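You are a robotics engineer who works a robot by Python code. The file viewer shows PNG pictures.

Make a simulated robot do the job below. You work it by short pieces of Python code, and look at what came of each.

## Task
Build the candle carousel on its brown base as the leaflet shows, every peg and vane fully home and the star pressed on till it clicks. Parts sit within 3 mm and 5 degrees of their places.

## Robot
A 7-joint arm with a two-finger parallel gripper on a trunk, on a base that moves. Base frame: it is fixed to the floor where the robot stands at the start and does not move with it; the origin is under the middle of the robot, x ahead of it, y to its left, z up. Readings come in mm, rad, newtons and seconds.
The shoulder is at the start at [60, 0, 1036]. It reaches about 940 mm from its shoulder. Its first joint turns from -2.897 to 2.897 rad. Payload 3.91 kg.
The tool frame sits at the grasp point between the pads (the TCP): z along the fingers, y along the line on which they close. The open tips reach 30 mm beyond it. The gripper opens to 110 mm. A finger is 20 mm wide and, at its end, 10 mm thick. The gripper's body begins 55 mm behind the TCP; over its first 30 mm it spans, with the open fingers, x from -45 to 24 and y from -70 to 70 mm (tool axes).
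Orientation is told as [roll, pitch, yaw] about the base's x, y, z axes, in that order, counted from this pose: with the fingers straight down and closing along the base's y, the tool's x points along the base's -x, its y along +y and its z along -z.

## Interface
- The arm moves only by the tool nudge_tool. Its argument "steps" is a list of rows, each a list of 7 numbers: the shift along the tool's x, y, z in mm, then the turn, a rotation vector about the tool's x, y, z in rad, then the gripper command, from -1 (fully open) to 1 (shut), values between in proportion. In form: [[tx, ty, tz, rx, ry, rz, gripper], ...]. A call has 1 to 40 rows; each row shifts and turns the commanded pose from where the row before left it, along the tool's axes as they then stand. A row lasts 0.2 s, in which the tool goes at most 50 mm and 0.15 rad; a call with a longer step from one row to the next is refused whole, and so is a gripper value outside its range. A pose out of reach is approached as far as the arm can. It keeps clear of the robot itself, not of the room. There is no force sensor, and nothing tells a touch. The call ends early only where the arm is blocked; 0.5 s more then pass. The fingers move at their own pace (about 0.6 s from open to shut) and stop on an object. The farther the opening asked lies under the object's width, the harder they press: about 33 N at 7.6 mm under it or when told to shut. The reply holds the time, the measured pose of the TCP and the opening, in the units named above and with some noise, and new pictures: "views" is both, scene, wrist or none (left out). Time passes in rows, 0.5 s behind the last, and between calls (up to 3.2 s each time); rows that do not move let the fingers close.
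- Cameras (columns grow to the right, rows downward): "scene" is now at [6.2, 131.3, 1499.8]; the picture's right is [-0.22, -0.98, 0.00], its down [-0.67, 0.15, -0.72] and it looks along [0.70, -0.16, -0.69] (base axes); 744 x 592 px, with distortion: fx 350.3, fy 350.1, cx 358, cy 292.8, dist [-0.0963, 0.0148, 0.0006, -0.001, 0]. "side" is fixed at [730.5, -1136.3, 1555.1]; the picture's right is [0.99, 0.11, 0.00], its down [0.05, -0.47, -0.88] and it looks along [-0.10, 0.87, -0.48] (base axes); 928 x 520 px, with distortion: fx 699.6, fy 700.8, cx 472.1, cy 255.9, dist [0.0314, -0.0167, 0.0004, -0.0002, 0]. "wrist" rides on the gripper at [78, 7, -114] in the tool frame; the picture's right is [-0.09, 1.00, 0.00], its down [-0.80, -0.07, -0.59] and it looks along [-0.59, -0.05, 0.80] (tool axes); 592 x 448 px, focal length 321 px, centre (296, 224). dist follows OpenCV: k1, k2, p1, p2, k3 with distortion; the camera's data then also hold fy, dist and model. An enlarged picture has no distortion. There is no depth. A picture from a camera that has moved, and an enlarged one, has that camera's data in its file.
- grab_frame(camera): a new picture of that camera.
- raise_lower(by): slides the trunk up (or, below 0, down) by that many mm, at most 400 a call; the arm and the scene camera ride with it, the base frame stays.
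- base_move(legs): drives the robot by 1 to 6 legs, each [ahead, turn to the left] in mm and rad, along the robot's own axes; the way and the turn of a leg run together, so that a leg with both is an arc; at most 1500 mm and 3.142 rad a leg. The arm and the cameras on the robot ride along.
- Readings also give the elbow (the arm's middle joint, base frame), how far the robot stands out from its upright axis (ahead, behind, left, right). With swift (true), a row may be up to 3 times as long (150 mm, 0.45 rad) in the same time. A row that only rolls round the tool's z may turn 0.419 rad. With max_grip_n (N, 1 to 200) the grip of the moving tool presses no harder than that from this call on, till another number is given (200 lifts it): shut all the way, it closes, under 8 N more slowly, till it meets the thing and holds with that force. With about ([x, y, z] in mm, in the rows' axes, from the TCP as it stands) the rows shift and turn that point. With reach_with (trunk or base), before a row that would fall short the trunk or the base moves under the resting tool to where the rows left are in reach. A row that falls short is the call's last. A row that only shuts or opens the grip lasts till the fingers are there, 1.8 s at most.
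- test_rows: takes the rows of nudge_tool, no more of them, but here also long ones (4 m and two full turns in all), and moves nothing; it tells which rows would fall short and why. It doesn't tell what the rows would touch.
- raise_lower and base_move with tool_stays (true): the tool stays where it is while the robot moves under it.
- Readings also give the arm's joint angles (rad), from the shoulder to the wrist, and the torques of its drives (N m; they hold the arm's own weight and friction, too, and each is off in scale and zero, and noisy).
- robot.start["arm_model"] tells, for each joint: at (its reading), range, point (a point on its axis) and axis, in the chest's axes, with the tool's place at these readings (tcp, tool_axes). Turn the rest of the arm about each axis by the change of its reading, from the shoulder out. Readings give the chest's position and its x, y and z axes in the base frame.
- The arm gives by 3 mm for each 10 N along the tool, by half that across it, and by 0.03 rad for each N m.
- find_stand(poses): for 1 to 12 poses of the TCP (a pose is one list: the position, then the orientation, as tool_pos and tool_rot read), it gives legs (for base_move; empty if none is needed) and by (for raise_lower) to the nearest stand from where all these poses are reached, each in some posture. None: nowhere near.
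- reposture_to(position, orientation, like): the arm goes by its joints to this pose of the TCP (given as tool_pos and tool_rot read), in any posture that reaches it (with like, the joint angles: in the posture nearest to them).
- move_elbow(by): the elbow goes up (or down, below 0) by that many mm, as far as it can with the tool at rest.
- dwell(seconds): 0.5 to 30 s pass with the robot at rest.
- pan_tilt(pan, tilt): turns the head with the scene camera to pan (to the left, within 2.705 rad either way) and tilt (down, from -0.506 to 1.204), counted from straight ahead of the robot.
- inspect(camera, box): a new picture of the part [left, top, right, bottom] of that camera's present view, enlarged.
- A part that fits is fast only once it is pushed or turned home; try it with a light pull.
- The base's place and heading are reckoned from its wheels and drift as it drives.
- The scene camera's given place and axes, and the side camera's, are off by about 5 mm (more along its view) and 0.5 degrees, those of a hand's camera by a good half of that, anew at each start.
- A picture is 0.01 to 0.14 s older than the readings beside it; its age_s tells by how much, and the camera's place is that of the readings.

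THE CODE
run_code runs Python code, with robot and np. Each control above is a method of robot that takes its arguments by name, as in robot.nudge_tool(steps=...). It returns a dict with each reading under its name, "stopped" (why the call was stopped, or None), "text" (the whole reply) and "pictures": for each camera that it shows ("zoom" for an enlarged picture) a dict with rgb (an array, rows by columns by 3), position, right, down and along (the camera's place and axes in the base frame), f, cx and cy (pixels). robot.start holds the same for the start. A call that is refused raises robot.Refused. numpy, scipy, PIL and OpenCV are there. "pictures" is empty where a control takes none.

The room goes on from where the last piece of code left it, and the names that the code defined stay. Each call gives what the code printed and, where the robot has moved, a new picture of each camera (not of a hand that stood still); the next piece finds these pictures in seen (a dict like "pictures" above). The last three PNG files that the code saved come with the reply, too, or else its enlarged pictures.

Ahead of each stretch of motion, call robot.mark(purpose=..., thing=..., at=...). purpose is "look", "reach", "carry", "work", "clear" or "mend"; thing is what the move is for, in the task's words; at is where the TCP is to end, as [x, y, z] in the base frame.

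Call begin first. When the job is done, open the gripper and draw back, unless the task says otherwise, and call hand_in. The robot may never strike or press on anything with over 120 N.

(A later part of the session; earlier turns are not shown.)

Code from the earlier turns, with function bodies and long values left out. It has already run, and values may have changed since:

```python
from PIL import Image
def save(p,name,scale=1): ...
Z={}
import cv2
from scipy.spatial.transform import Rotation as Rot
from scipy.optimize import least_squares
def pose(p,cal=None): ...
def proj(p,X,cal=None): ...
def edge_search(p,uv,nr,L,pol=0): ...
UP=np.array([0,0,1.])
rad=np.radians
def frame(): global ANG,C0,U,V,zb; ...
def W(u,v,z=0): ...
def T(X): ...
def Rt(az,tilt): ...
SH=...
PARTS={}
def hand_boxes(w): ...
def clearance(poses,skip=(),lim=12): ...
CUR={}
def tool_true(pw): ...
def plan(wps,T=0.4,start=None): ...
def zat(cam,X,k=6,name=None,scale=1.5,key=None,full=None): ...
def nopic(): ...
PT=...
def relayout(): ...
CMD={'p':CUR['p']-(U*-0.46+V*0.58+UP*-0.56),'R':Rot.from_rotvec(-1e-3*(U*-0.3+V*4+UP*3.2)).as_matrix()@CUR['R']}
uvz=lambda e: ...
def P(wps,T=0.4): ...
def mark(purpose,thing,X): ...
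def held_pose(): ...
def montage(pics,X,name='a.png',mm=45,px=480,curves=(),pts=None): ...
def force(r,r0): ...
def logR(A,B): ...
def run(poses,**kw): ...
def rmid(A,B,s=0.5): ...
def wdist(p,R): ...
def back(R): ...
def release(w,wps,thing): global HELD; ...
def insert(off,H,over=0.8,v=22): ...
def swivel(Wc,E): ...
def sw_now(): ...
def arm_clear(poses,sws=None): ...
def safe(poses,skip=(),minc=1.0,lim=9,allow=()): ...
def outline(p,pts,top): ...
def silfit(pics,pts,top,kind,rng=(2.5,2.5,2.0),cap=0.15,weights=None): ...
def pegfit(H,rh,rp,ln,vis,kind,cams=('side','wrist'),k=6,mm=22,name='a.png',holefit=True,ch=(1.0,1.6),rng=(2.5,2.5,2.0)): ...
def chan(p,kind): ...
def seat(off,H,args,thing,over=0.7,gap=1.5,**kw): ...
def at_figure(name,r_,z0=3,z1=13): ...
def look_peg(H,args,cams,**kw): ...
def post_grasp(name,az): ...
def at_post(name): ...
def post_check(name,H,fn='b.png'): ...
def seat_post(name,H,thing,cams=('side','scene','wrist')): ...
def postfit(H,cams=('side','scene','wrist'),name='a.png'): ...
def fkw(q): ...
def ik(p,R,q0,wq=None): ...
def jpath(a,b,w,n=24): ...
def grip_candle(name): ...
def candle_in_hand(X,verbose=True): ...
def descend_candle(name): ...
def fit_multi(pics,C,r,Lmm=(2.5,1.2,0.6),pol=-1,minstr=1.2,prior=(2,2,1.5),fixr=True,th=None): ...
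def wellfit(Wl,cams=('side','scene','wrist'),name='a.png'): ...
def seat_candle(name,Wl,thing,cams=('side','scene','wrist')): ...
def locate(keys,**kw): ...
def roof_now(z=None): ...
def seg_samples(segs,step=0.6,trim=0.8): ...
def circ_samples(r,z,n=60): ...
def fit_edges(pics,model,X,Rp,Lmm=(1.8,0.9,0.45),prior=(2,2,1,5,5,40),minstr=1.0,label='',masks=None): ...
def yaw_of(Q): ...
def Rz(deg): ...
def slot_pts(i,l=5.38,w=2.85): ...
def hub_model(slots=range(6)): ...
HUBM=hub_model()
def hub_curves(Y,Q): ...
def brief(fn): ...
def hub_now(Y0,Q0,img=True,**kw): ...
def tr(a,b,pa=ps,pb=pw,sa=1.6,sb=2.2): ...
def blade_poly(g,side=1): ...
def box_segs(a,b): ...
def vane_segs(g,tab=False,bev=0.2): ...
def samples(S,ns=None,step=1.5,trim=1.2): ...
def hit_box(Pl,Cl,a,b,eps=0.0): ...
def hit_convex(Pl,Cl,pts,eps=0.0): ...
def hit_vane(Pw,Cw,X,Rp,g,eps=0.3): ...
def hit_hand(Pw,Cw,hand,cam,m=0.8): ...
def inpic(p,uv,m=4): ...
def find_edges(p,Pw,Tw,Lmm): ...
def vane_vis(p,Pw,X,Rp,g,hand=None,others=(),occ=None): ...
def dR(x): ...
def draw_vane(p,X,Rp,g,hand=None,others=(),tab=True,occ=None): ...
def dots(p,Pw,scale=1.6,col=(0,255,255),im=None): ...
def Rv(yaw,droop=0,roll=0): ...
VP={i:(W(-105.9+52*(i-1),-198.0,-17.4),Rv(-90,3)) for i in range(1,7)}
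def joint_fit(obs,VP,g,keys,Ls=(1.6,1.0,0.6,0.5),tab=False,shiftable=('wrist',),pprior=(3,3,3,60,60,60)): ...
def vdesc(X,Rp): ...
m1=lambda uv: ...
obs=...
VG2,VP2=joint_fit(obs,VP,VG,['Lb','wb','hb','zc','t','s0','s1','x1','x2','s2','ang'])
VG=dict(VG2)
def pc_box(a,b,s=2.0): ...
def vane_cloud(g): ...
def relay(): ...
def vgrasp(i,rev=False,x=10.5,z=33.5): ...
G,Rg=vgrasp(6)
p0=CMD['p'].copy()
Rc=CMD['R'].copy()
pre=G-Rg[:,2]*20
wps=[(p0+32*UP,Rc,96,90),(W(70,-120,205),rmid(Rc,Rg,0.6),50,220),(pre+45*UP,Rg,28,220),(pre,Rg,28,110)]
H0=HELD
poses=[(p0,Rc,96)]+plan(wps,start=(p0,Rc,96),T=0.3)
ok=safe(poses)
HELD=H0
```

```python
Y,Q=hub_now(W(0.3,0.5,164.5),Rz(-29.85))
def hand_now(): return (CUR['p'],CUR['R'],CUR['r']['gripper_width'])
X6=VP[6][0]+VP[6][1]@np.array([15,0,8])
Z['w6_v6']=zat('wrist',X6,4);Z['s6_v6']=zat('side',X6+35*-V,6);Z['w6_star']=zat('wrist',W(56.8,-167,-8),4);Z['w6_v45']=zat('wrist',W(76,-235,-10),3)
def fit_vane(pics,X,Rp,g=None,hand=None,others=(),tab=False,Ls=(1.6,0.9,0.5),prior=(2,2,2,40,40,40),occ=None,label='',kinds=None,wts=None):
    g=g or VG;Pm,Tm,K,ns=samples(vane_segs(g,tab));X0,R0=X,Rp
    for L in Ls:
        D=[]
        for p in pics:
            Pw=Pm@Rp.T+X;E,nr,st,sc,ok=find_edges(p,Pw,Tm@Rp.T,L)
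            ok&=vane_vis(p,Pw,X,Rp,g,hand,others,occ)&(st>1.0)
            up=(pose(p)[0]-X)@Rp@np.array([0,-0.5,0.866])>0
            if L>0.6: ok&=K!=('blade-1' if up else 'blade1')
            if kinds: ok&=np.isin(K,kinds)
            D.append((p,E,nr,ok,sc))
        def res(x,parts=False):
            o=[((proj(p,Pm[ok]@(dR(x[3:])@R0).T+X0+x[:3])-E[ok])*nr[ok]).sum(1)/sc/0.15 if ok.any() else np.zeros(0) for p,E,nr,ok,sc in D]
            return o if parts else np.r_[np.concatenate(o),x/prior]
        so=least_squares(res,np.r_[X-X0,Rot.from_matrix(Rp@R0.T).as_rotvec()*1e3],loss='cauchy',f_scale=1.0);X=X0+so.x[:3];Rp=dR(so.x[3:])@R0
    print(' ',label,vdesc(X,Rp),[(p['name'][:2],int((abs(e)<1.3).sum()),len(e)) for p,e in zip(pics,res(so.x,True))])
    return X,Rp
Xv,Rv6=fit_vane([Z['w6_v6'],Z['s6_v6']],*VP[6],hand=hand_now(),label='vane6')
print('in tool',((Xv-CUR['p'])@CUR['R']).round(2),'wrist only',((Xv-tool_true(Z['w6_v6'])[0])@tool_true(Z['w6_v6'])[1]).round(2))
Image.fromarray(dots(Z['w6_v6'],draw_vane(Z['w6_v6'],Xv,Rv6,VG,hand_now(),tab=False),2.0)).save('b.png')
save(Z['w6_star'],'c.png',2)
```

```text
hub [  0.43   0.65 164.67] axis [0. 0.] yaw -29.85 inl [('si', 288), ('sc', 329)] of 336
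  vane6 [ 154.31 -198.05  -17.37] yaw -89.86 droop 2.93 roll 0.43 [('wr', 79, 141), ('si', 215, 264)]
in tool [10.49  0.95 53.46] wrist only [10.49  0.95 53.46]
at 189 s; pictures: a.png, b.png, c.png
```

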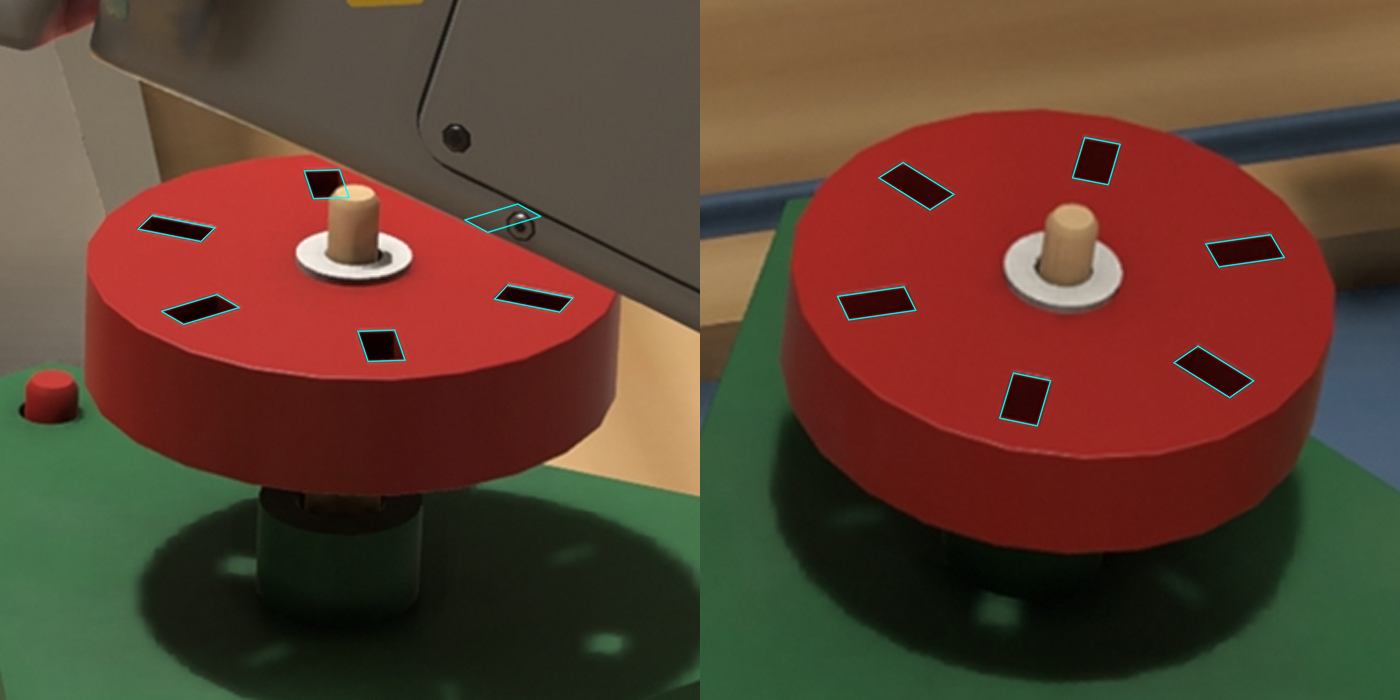

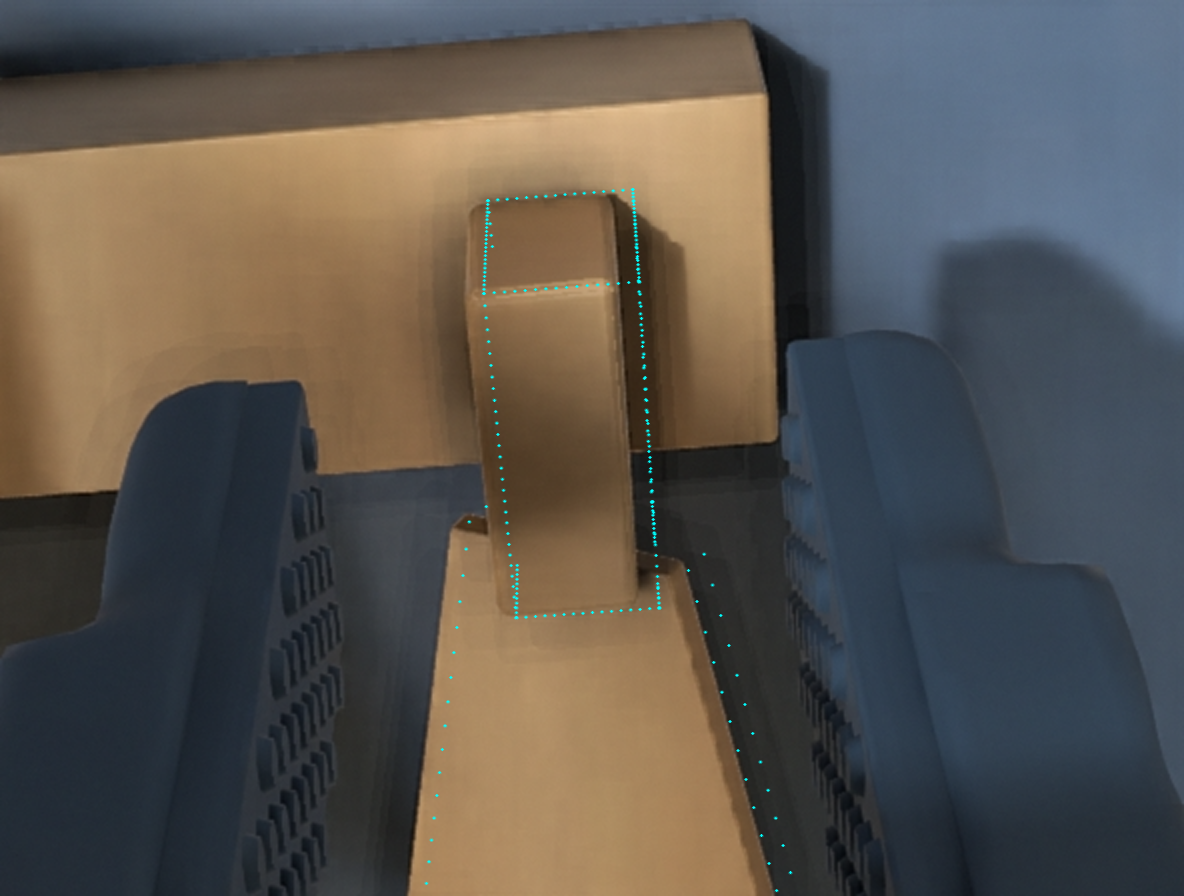

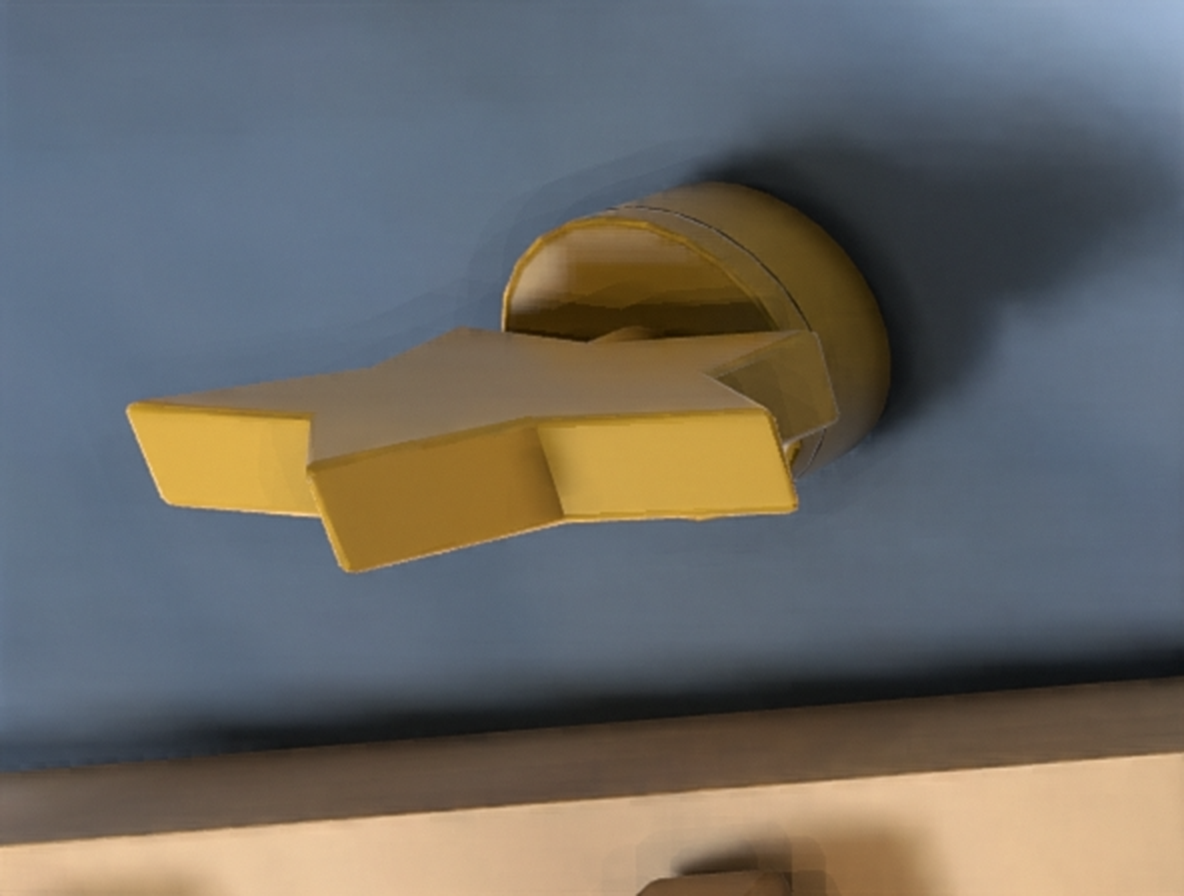

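```python
def vane_in_tool(i,X=None,Rp=None,img='a.png',tab=False,prior=(3,3,0.5,12,12,25),Ls=(2.2,1.2,0.6)):
    X0,R0=VP[i] if X is None else (X,Rp)
    p=zat('wrist',X0+R0@np.array([12,0,5]),4)
    X1,R1=fit_vane([p],X0,R0,hand=hand_now(),prior=prior,Ls=Ls,tab=tab,label='wrist')
    t=(X1-CUR['p'])@CUR['R'];print('  origin in tool',t.round(2))
    if img: Image.fromarray(dots(p,draw_vane(p,X1,R1,VG,hand_now(),tab=tab),1.6)).save(img)
    return t,X1,R1
t,X1,R1=vane_in_tool(6,img=None)
d=CMD['R']@(t-np.array([10.5,0,33.5]))
mark('reach','a vane',CMD['p']+d)
r=run(P([(CMD['p']+d,None,17,45)],T=0.25))
t,X1,R1=vane_in_tool(6)
montage([zat('side',VP[6][0],6)],VP[6][0]-10*V+10*UP,'b.png',mm=90,px=700)
```

```text
wrist [ 153.14 -196.74  -14.46] yaw -90.00 droop 1.54 roll 0.64 [('wr', 189, 213)]
  origin in tool [11.95 -0.23 50.62]
t 190.1 n 4 stop None TCP [ 154.3 -208.9   18.6] err [0.6 0.4 0.2] mrad [2. 4. 6.] w 16.8 q [ 0.44  1.21 -0.22  0.68  0.26  1.3   0.99]
  wrist [ 152.94 -195.21  -13.09] yaw -90.01 droop 2.82 roll -0.04 [('wr', 168, 189)]
  origin in tool [11.99 -1.24 32.33]
at 190 s; pictures: scene, wrist, side, a.png, b.png
```

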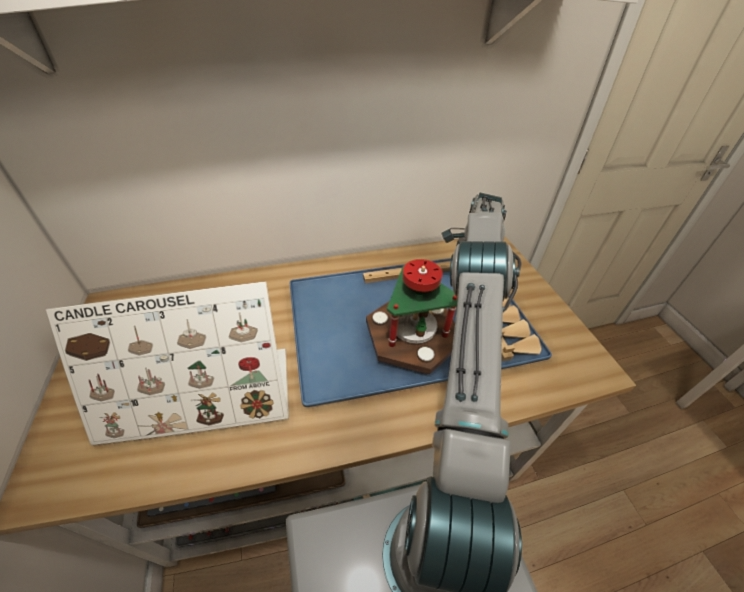

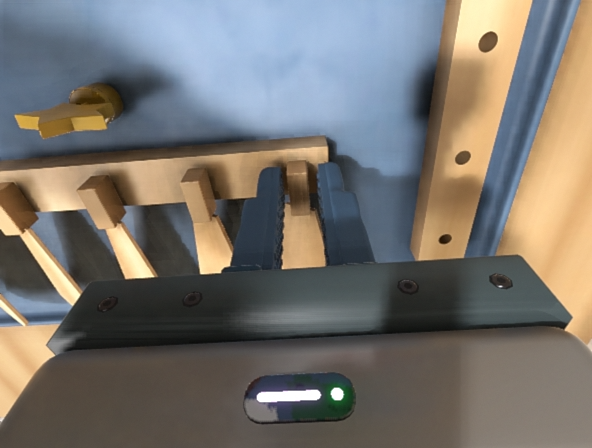

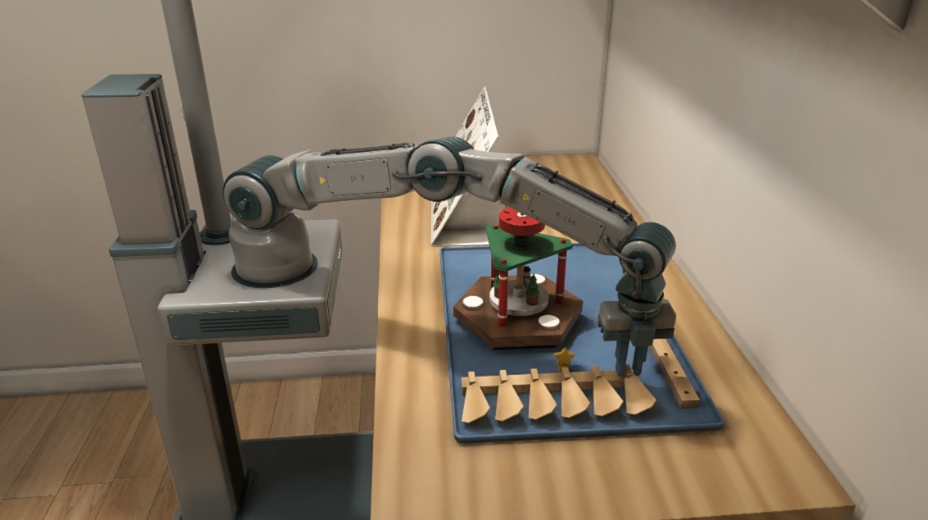

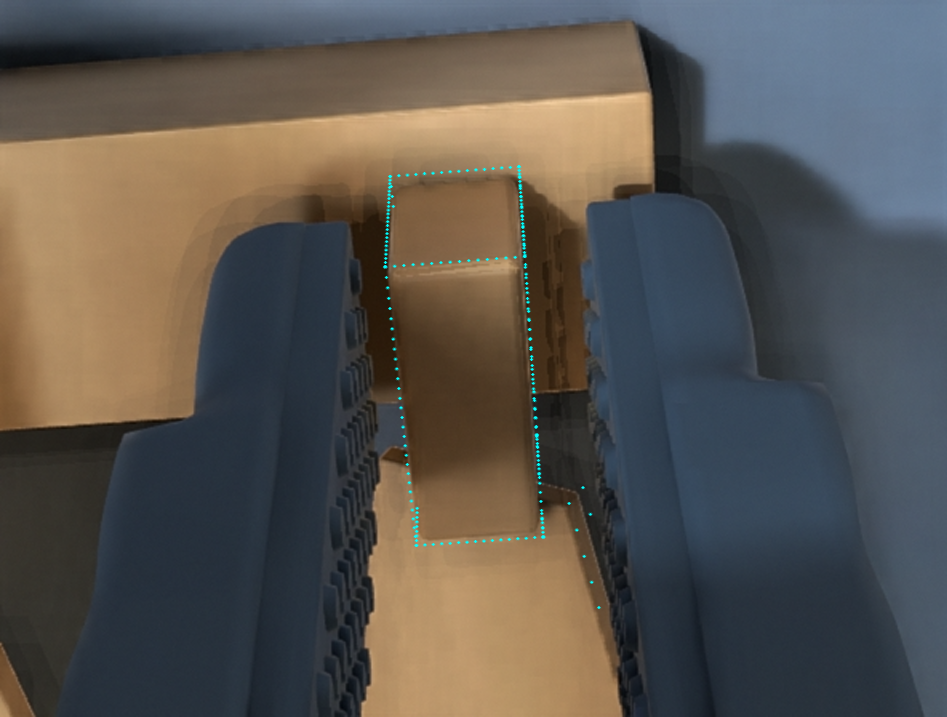

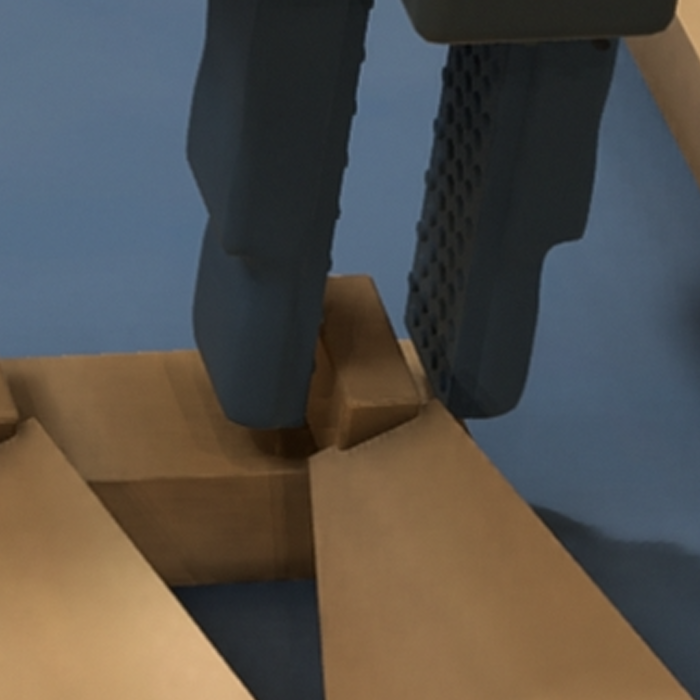

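```python
def vane_in_tool(i,X=None,Rp=None,img='a.png',tab=False,prior=(3,3,0.01,0.3,0.3,25),Ls=(2.2,1.2,0.6)):
    X0,R0=VP[i] if X is None else (X,Rp)
    p=zat('wrist',X0+R0@np.array([12,0,5]),4)
    X1,R1=fit_vane([p],X0,R0,hand=hand_now(),prior=prior,Ls=Ls,tab=tab,label='wrist')
    t=(X1-CUR['p'])@CUR['R'];print('  origin in tool',t.round(2))
    if img: Image.fromarray(dots(p,draw_vane(p,X1,R1,VG,hand_now(),tab=tab),1.6)).save(img)
    else: nopic()
    return t,X1,R1
t,X1,R1=vane_in_tool(6,img=None)
def grip_vane(i,t,rev=False,tx=10.5,tz=33.5,w0=13.5):
    d=CMD['R']@(t-np.array([-tx if rev else tx,0,tz]));p1=CMD['p']+d
    print('  corr',uvz(d).round(2));assert np.linalg.norm(d)<5
    r=run([(p1,CMD['R'],w0),(p1,CMD['R'],0)])
    global HELD
    HELD=('vane%d'%i,np.array([-tx if rev else tx,0,tz]),CUR['R'].T@VP[i][1])
    return r
r0=CUR['r'];r=grip_vane(6,t);print(force(r,r0))
t,X1,R1=vane_in_tool(6)
montage([zat('side',VP[6][0],6)],VP[6][0]-10*V+10*UP,'b.png',mm=90,px=700)
```

```text
wrist [ 152.92 -197.14  -17.4 ] yaw -90.07 droop 2.90 roll 0.00 [('wr', 117, 186)]
  origin in tool [ 9.84 -1.25 36.53]
  corr [-1.25 -0.5  -3.06]
t 190.6 n 2 stop None TCP [ 152.7 -209.3   16.3] err [-0.1  0.5  1.7] mrad [ 0. -0.  7.] w 9.0 q [ 0.44  1.21 -0.22  0.7   0.26  1.28  0.98]
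[-2.3  0.1 -1.2]
  wrist [ 152.24 -197.    -17.4 ] yaw -89.95 droop 2.90 roll -0.00 [('wr', 22, 38)]
  origin in tool [10.56 -0.43 34.28]
at 191 s; pictures: scene, wrist, side, n.png, a.png, b.png
```

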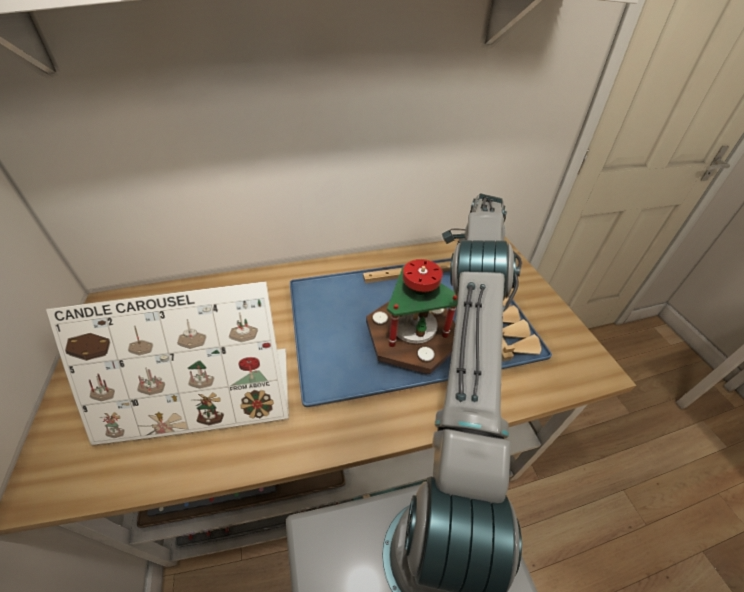

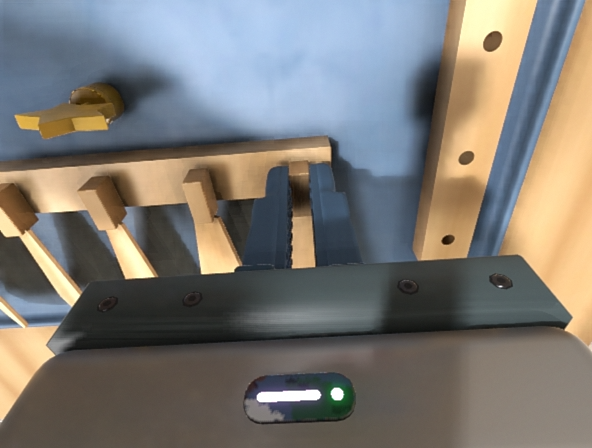

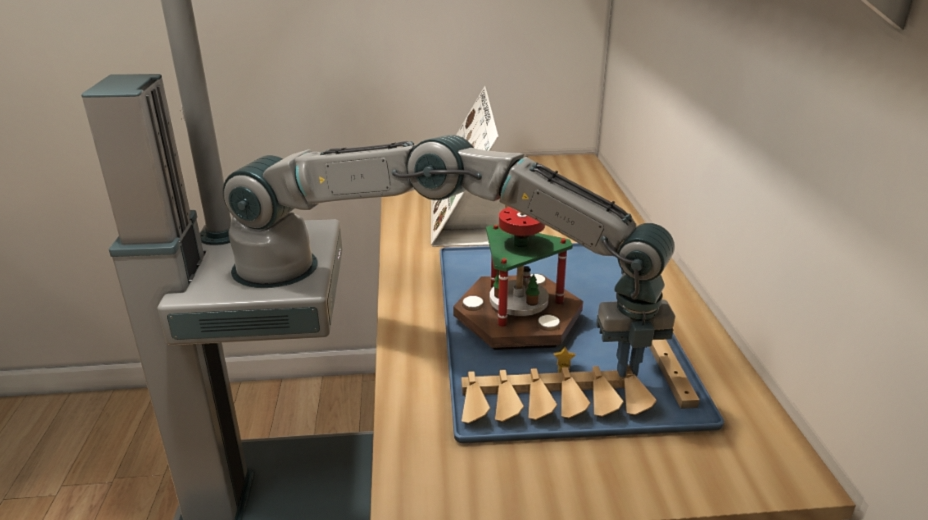

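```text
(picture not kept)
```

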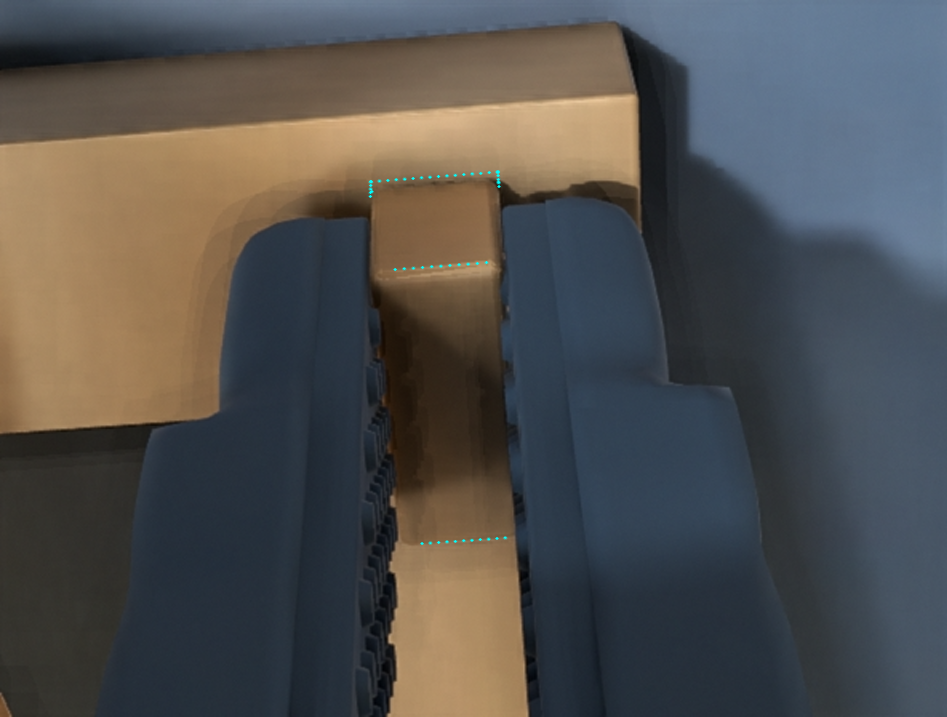

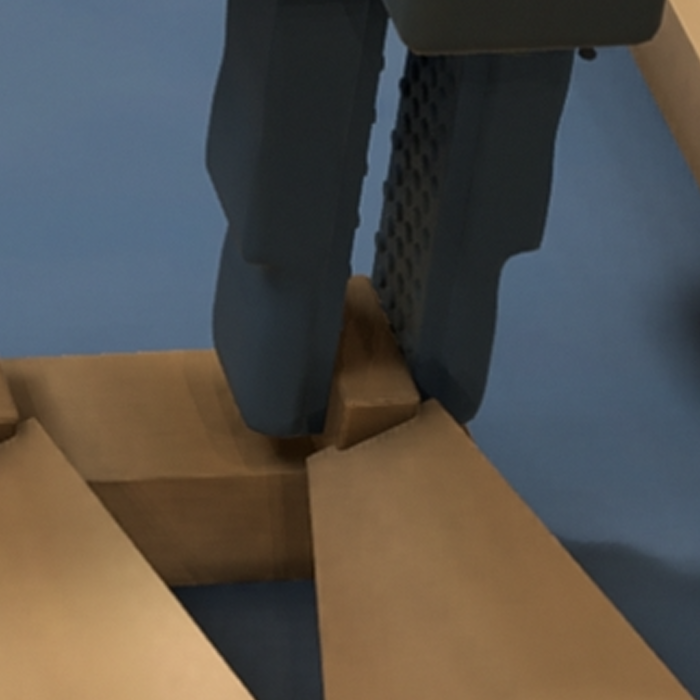

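```python
HELD=('vane6',np.array([10.5,0,34.2]),np.diag([-1.,1,-1]))
def slot_pose(az,h=0,droop=0.0,Y_=None,Q_=None):
    Y_=Y if Y_ is None else Y_;Q_=Q if Q_ is None else Q_
    i=int(round((az-yaw_of(Q_))/60))%6;Rs=Q_@Rot.from_euler('z',rad(60*i)).as_matrix()
    return Y_+Rs@np.array([30-(VG['tx0']+VG['tx1'])/2,0,20+h]),Rs@Rot.from_euler('y',rad(droop)).as_matrix()
def tool_at(X,Rp):
    R=Rp@HELD[2].T;return X-R@HELD[1],R
Xs,Rs=slot_pose(30,h=24);pt,Rtt=tool_at(Xs,Rs)
p0=CMD['p'].copy();Rc=CMD['R'].copy()
wps=[(p0+22*UP,Rc,0,45),(p0+70*UP+8*V,Rc,0,160),(W(110,-120,235),rmid(Rc,Rtt,0.45),0,220),(pt+22*UP-12*V,rmid(Rc,Rtt,0.95),0,200),(pt,Rtt,0,80)]
poses=P(wps,T=0.35)
CUR['w']=0.0
def wposes(poses,w): return [(p,R,w) for p,R,_ in poses]
print(clearance(wposes(poses,10)))
if safe(poses,allow=('vane','rack')) :
    mark('carry','a vane',pt-24*UP);r=run(poses)
```

```text
{'tray/held': (7.5, 0), 'vrack/tip': (6.1, 0), 'vrack/held': (0.4, 1), 'vane5/held': (7.5, 2)}
clear {'tray/held': (7.5, 0), 'vrack/tip': (6.1, 0), 'vrack/held': (0.4, 1), 'vane5/held': (7.5, 2)} arm (52.6, 0, 42) sw 12 | every row is in reach
at 191 s; pictures: scene, wrist, side
```

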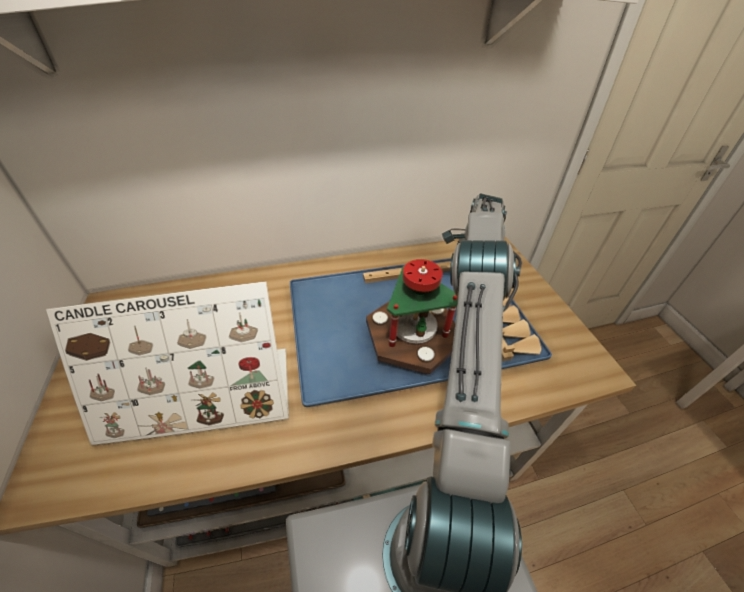

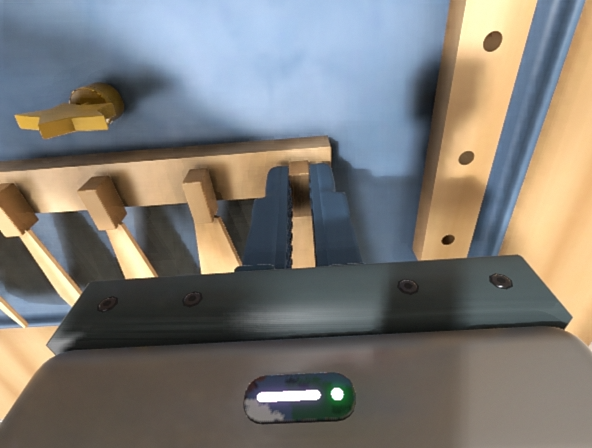

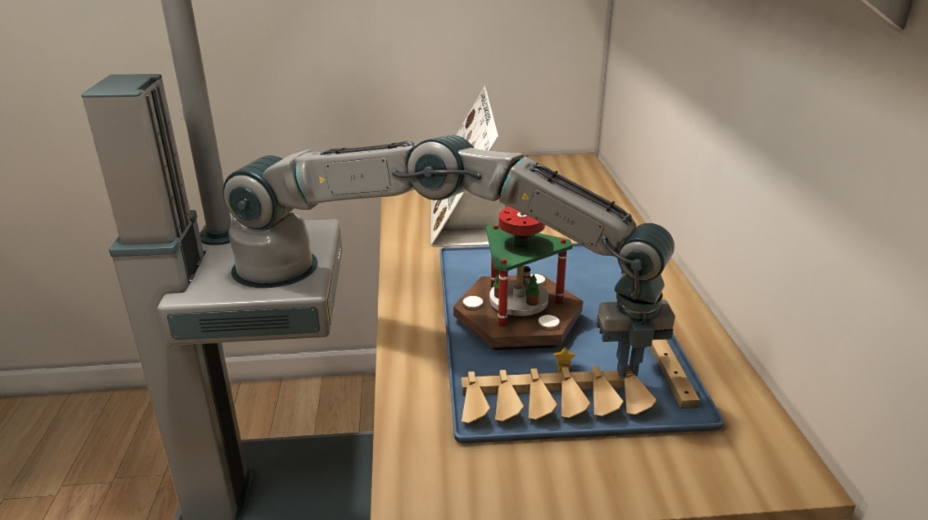

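```python
mark('carry','a vane',pt-24*UP);r=run(poses)
Xh,Rh=held_pose()
pics=[zat('side',Xh+15*Rh[:,0],6),zat('scene',Xh+15*Rh[:,0],6),zat('wrist',Xh+5*Rh[:,0]-8*UP,4)]
montage(pics,Xh+7*Rh[:,0]-10*UP,'a.png',mm=60,px=600)
Image.fromarray(dots(pics[0],draw_vane(pics[0],Xh,Rh,VG,hand_now()),1.6)).save('b.png')
```

```text
t 195.4 n 22 stop None TCP [ 29.8  17.4 242.8] err [ 0.7 -0.2 -0.2] mrad [3. 2. 1.] w 9.0 q [ 0.33  0.37  0.16  1.56 -0.06  1.22 -0.68]
at 195 s; pictures: scene, wrist, side, a.png, b.png
```

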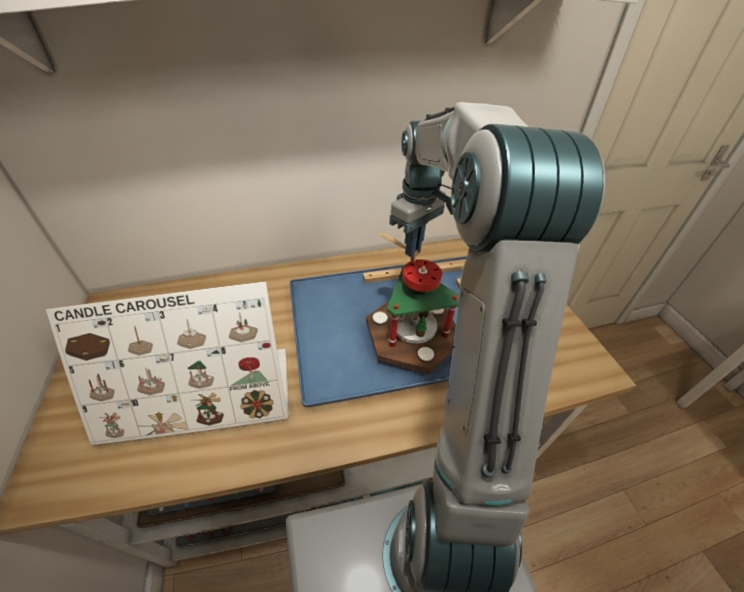

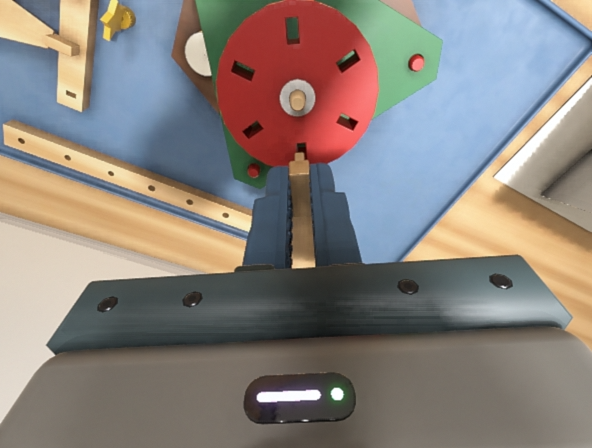

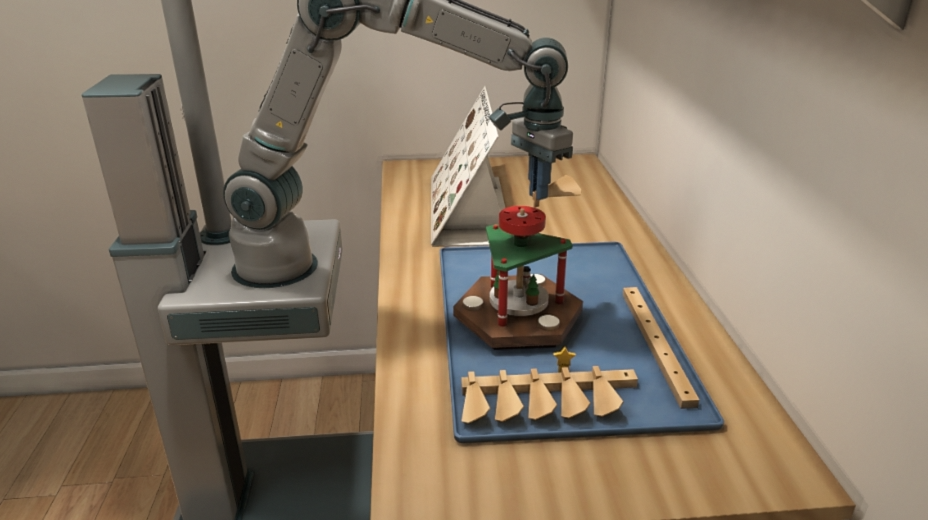

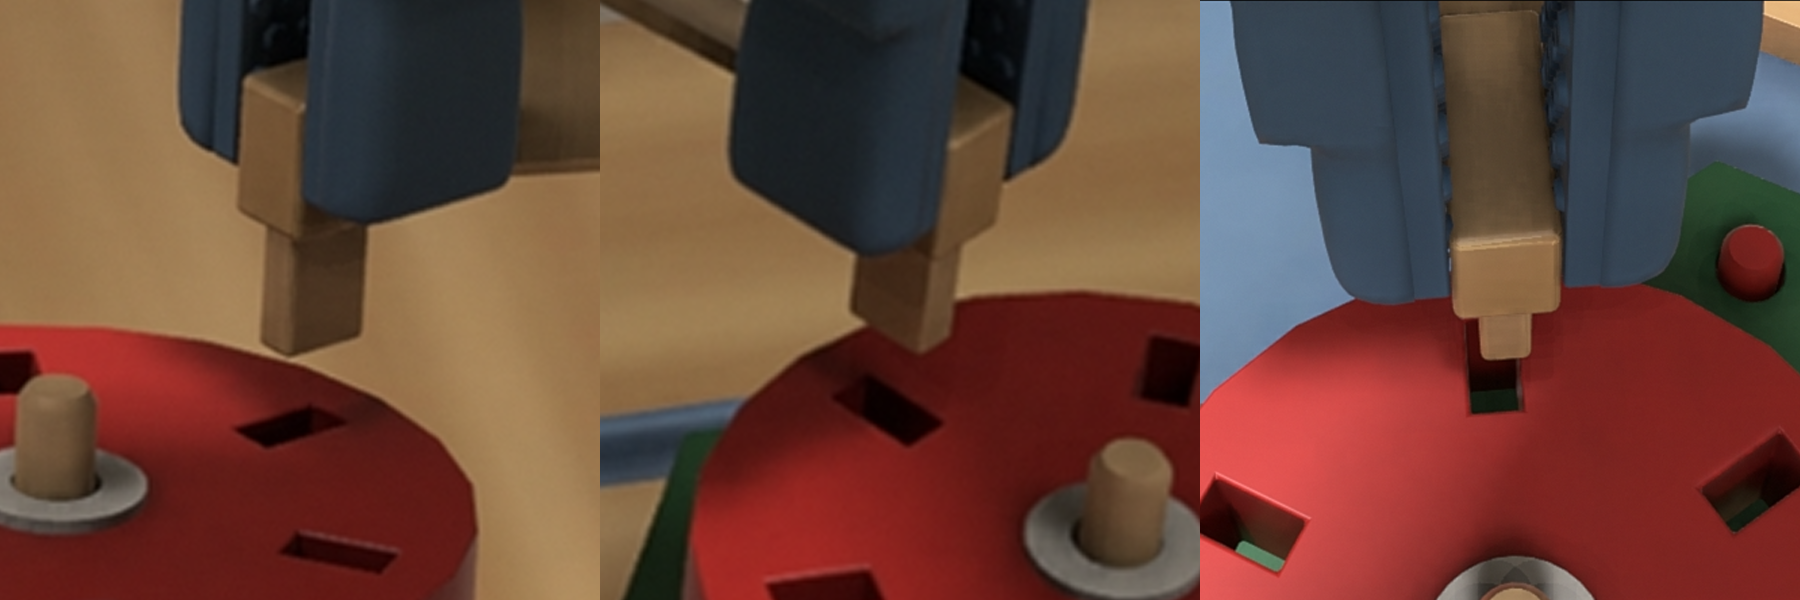

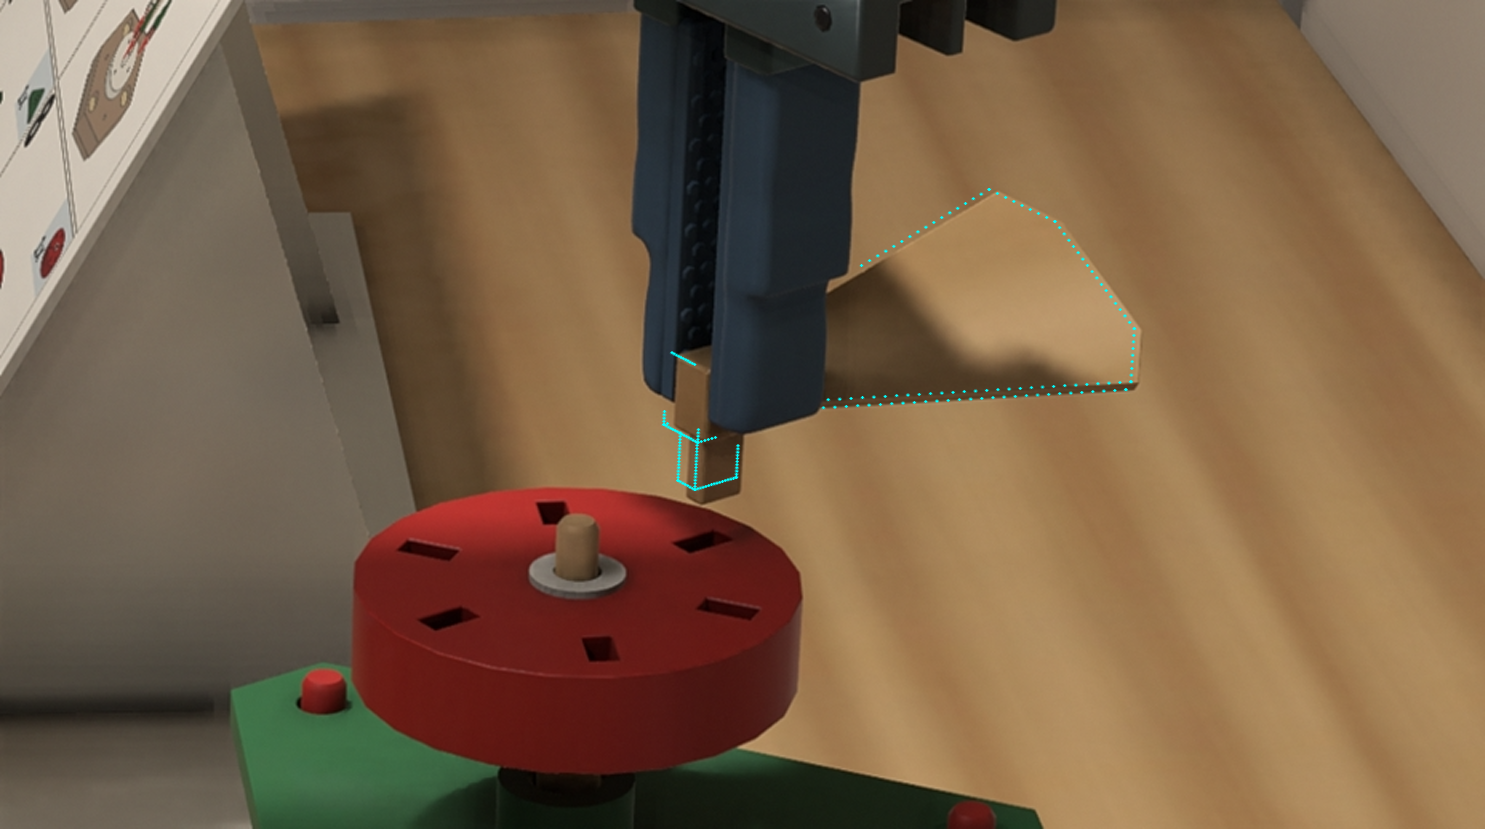

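```python
Y,Q=hub_now(Y,Q,img=False)
def hub_occ(Pw,Cw):
    Pl=(Pw-Y)@Q;Cl=(Cw-Y)@Q
    return hit_box(Pl,Cl,[-4.2,-4.2,20],[4.2,4.2,33.5])|hit_box(Pl,Cl,[-9,-9,20.1],[9,9,21.7],0.0)&(np.hypot(Pl[:,0],Pl[:,1])>9.5)|((Pl[:,2]<19.7)&(np.hypot(Pl[:,0],Pl[:,1])<41.5))
def wrist_align(p,vanes=(),hand=None,Ls=(2.0,1.0,0.5),verbose=True):
    """shift the hand camera's place so that the hub's slots fall on their edges"""
    Pm,Tm=HUBM;Pw=Pm@Q.T+Y;Tw=Tm@Q.T;tot=np.zeros(3);p['position']=np.array(p['position'],float)
    for L in Ls:
        Cw=pose(p)[0];E,nr,st,sc,ok=find_edges(p,Pw,Tw,L);ok&=(st>1)&~hub_occ(Pw,Cw)&~hit_hand(Pw,Cw,hand,'wrist')
        for Xo,Ro in vanes: ok&=~hit_vane(Pw,Cw,Xo,Ro,VG,-0.8)
        def res(x): return np.r_[((proj(p,(Pw[ok]-Y)@dR([0,0,x[3]]).T+Y+x[:3])-E[ok])*nr[ok]).sum(1)/sc/0.15,(x-np.r_[tot,0])/[2,2,0.5,6]]
        so=least_squares(res,np.zeros(4),loss='cauchy');x=so.x;tot-=x[:3]
        Rn=dR([0,0,-x[3]]);pose(p);p['position']=Rn@(p['position']-x[:3]-Y)+Y;p['Rn']=Rn@p['Rn']
    if verbose: print('  wrist cam shift',uvz(tot).round(2),int((abs(so.fun)<1.3).sum()),len(so.fun))
    return tot
pw=zat('wrist',Xh-8*Rh[:,0]-18*UP,3);wrist_align(pw,[(Xh,Rh)],hand_now())
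pics=[zat('side',Xh+15*Rh[:,0],6),zat('scene',Xh+15*Rh[:,0],6),pw];Z['v6pics']=pics
g=dict(VG);g.update(tl=14,ch=0.2,tx0=2,tx1=12)
X1,R1=fit_vane(pics,Xh+1.2*Rh[:,0]-0.8*Rh[:,1],Rh,g=g,hand=hand_now(),tab=True,Ls=(2,1.2,0.6),occ=hub_occ)
g2,V2=joint_fit([(p,6,hand_now(),None) for p in pics],{6:(X1,R1)},g,['tx0','tx1','tw','tl','hb','wb','Lb','zc'],Ls=(1.0,0.6,0.5,0.4),tab=True,shiftable=())
X1,R1=V2[6]
def vmont(pics,X1,R1,g,name='a.png',mm=45,px=600,C=None,others=()):
    out=[]
    C=X1+7*R1[:,0]-10*UP if C is None else C
    for p in pics:
        uv=proj(p,C)[0];h=mm/2*p['f']/((C-pose(p)[0])@pose(p)[1][:,2]);s=px/(2*h)
        M=np.array([[s,0,-(uv[0]-h)*s+0.5*s-0.5],[0,s,-(uv[1]-h)*s+0.5*s-0.5]]);im=cv2.warpAffine(p['rgb'],M,(px,px),flags=cv2.INTER_CUBIC)
        im=(255*(im/255.)**0.7).astype(np.uint8)
        for Pw,col in[(draw_vane(p,X1,R1,g,hand_now(),others,occ=hub_occ),(0,255,255)),((HUBM[0]@Q.T+Y)[::2],(255,255,0))]:
            if len(Pw):
                for q in (proj(p,Pw)-(uv-h))*s-0.5: cv2.circle(im,(int(q[0]*16),int(q[1]*16)),12,col,-1,cv2.LINE_AA,4)
        out.append(im[::-1,::-1] if p['cam']=='wrist' else im)
    Image.fromarray(np.hstack(out)).save(name)
vmont(pics,X1,R1,g2)
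```

```text
hub [  0.34   0.55 164.7 ] axis [-0.  1.] yaw -29.87 inl [('si', 292), ('sc', 319)] of 336
  wrist cam shift [ 0.51 -0.73  0.44] 252 258
   [ 22.05  11.56 208.51] yaw 30.37 droop 0.03 roll 0.51 [('si', 156, 226), ('sc', 125, 179), ('wr', 61, 142)]
{'Lb': 24.34, 'wb': 4.79, 'hb': 15.33, 'zc': 8.29, 't': 2.4, 'x0': 22.8, 's0': 9.0, 'x1': 92.6, 's1': 25.0, 'x2': 101.6, 's2': 14.0, 'ang': 30.0, 'tx0': 2.16, 'tx1': 11.42, 'tw': 2.44, 'tl': 13.76, 'ch': 0.2} shifts [] med 0.07916077508268331
6 [ 21.98  11.55 208.16] yaw 30.34 droop 0.32 roll 0.45
at 195 s; pictures: n.png, a.png
```

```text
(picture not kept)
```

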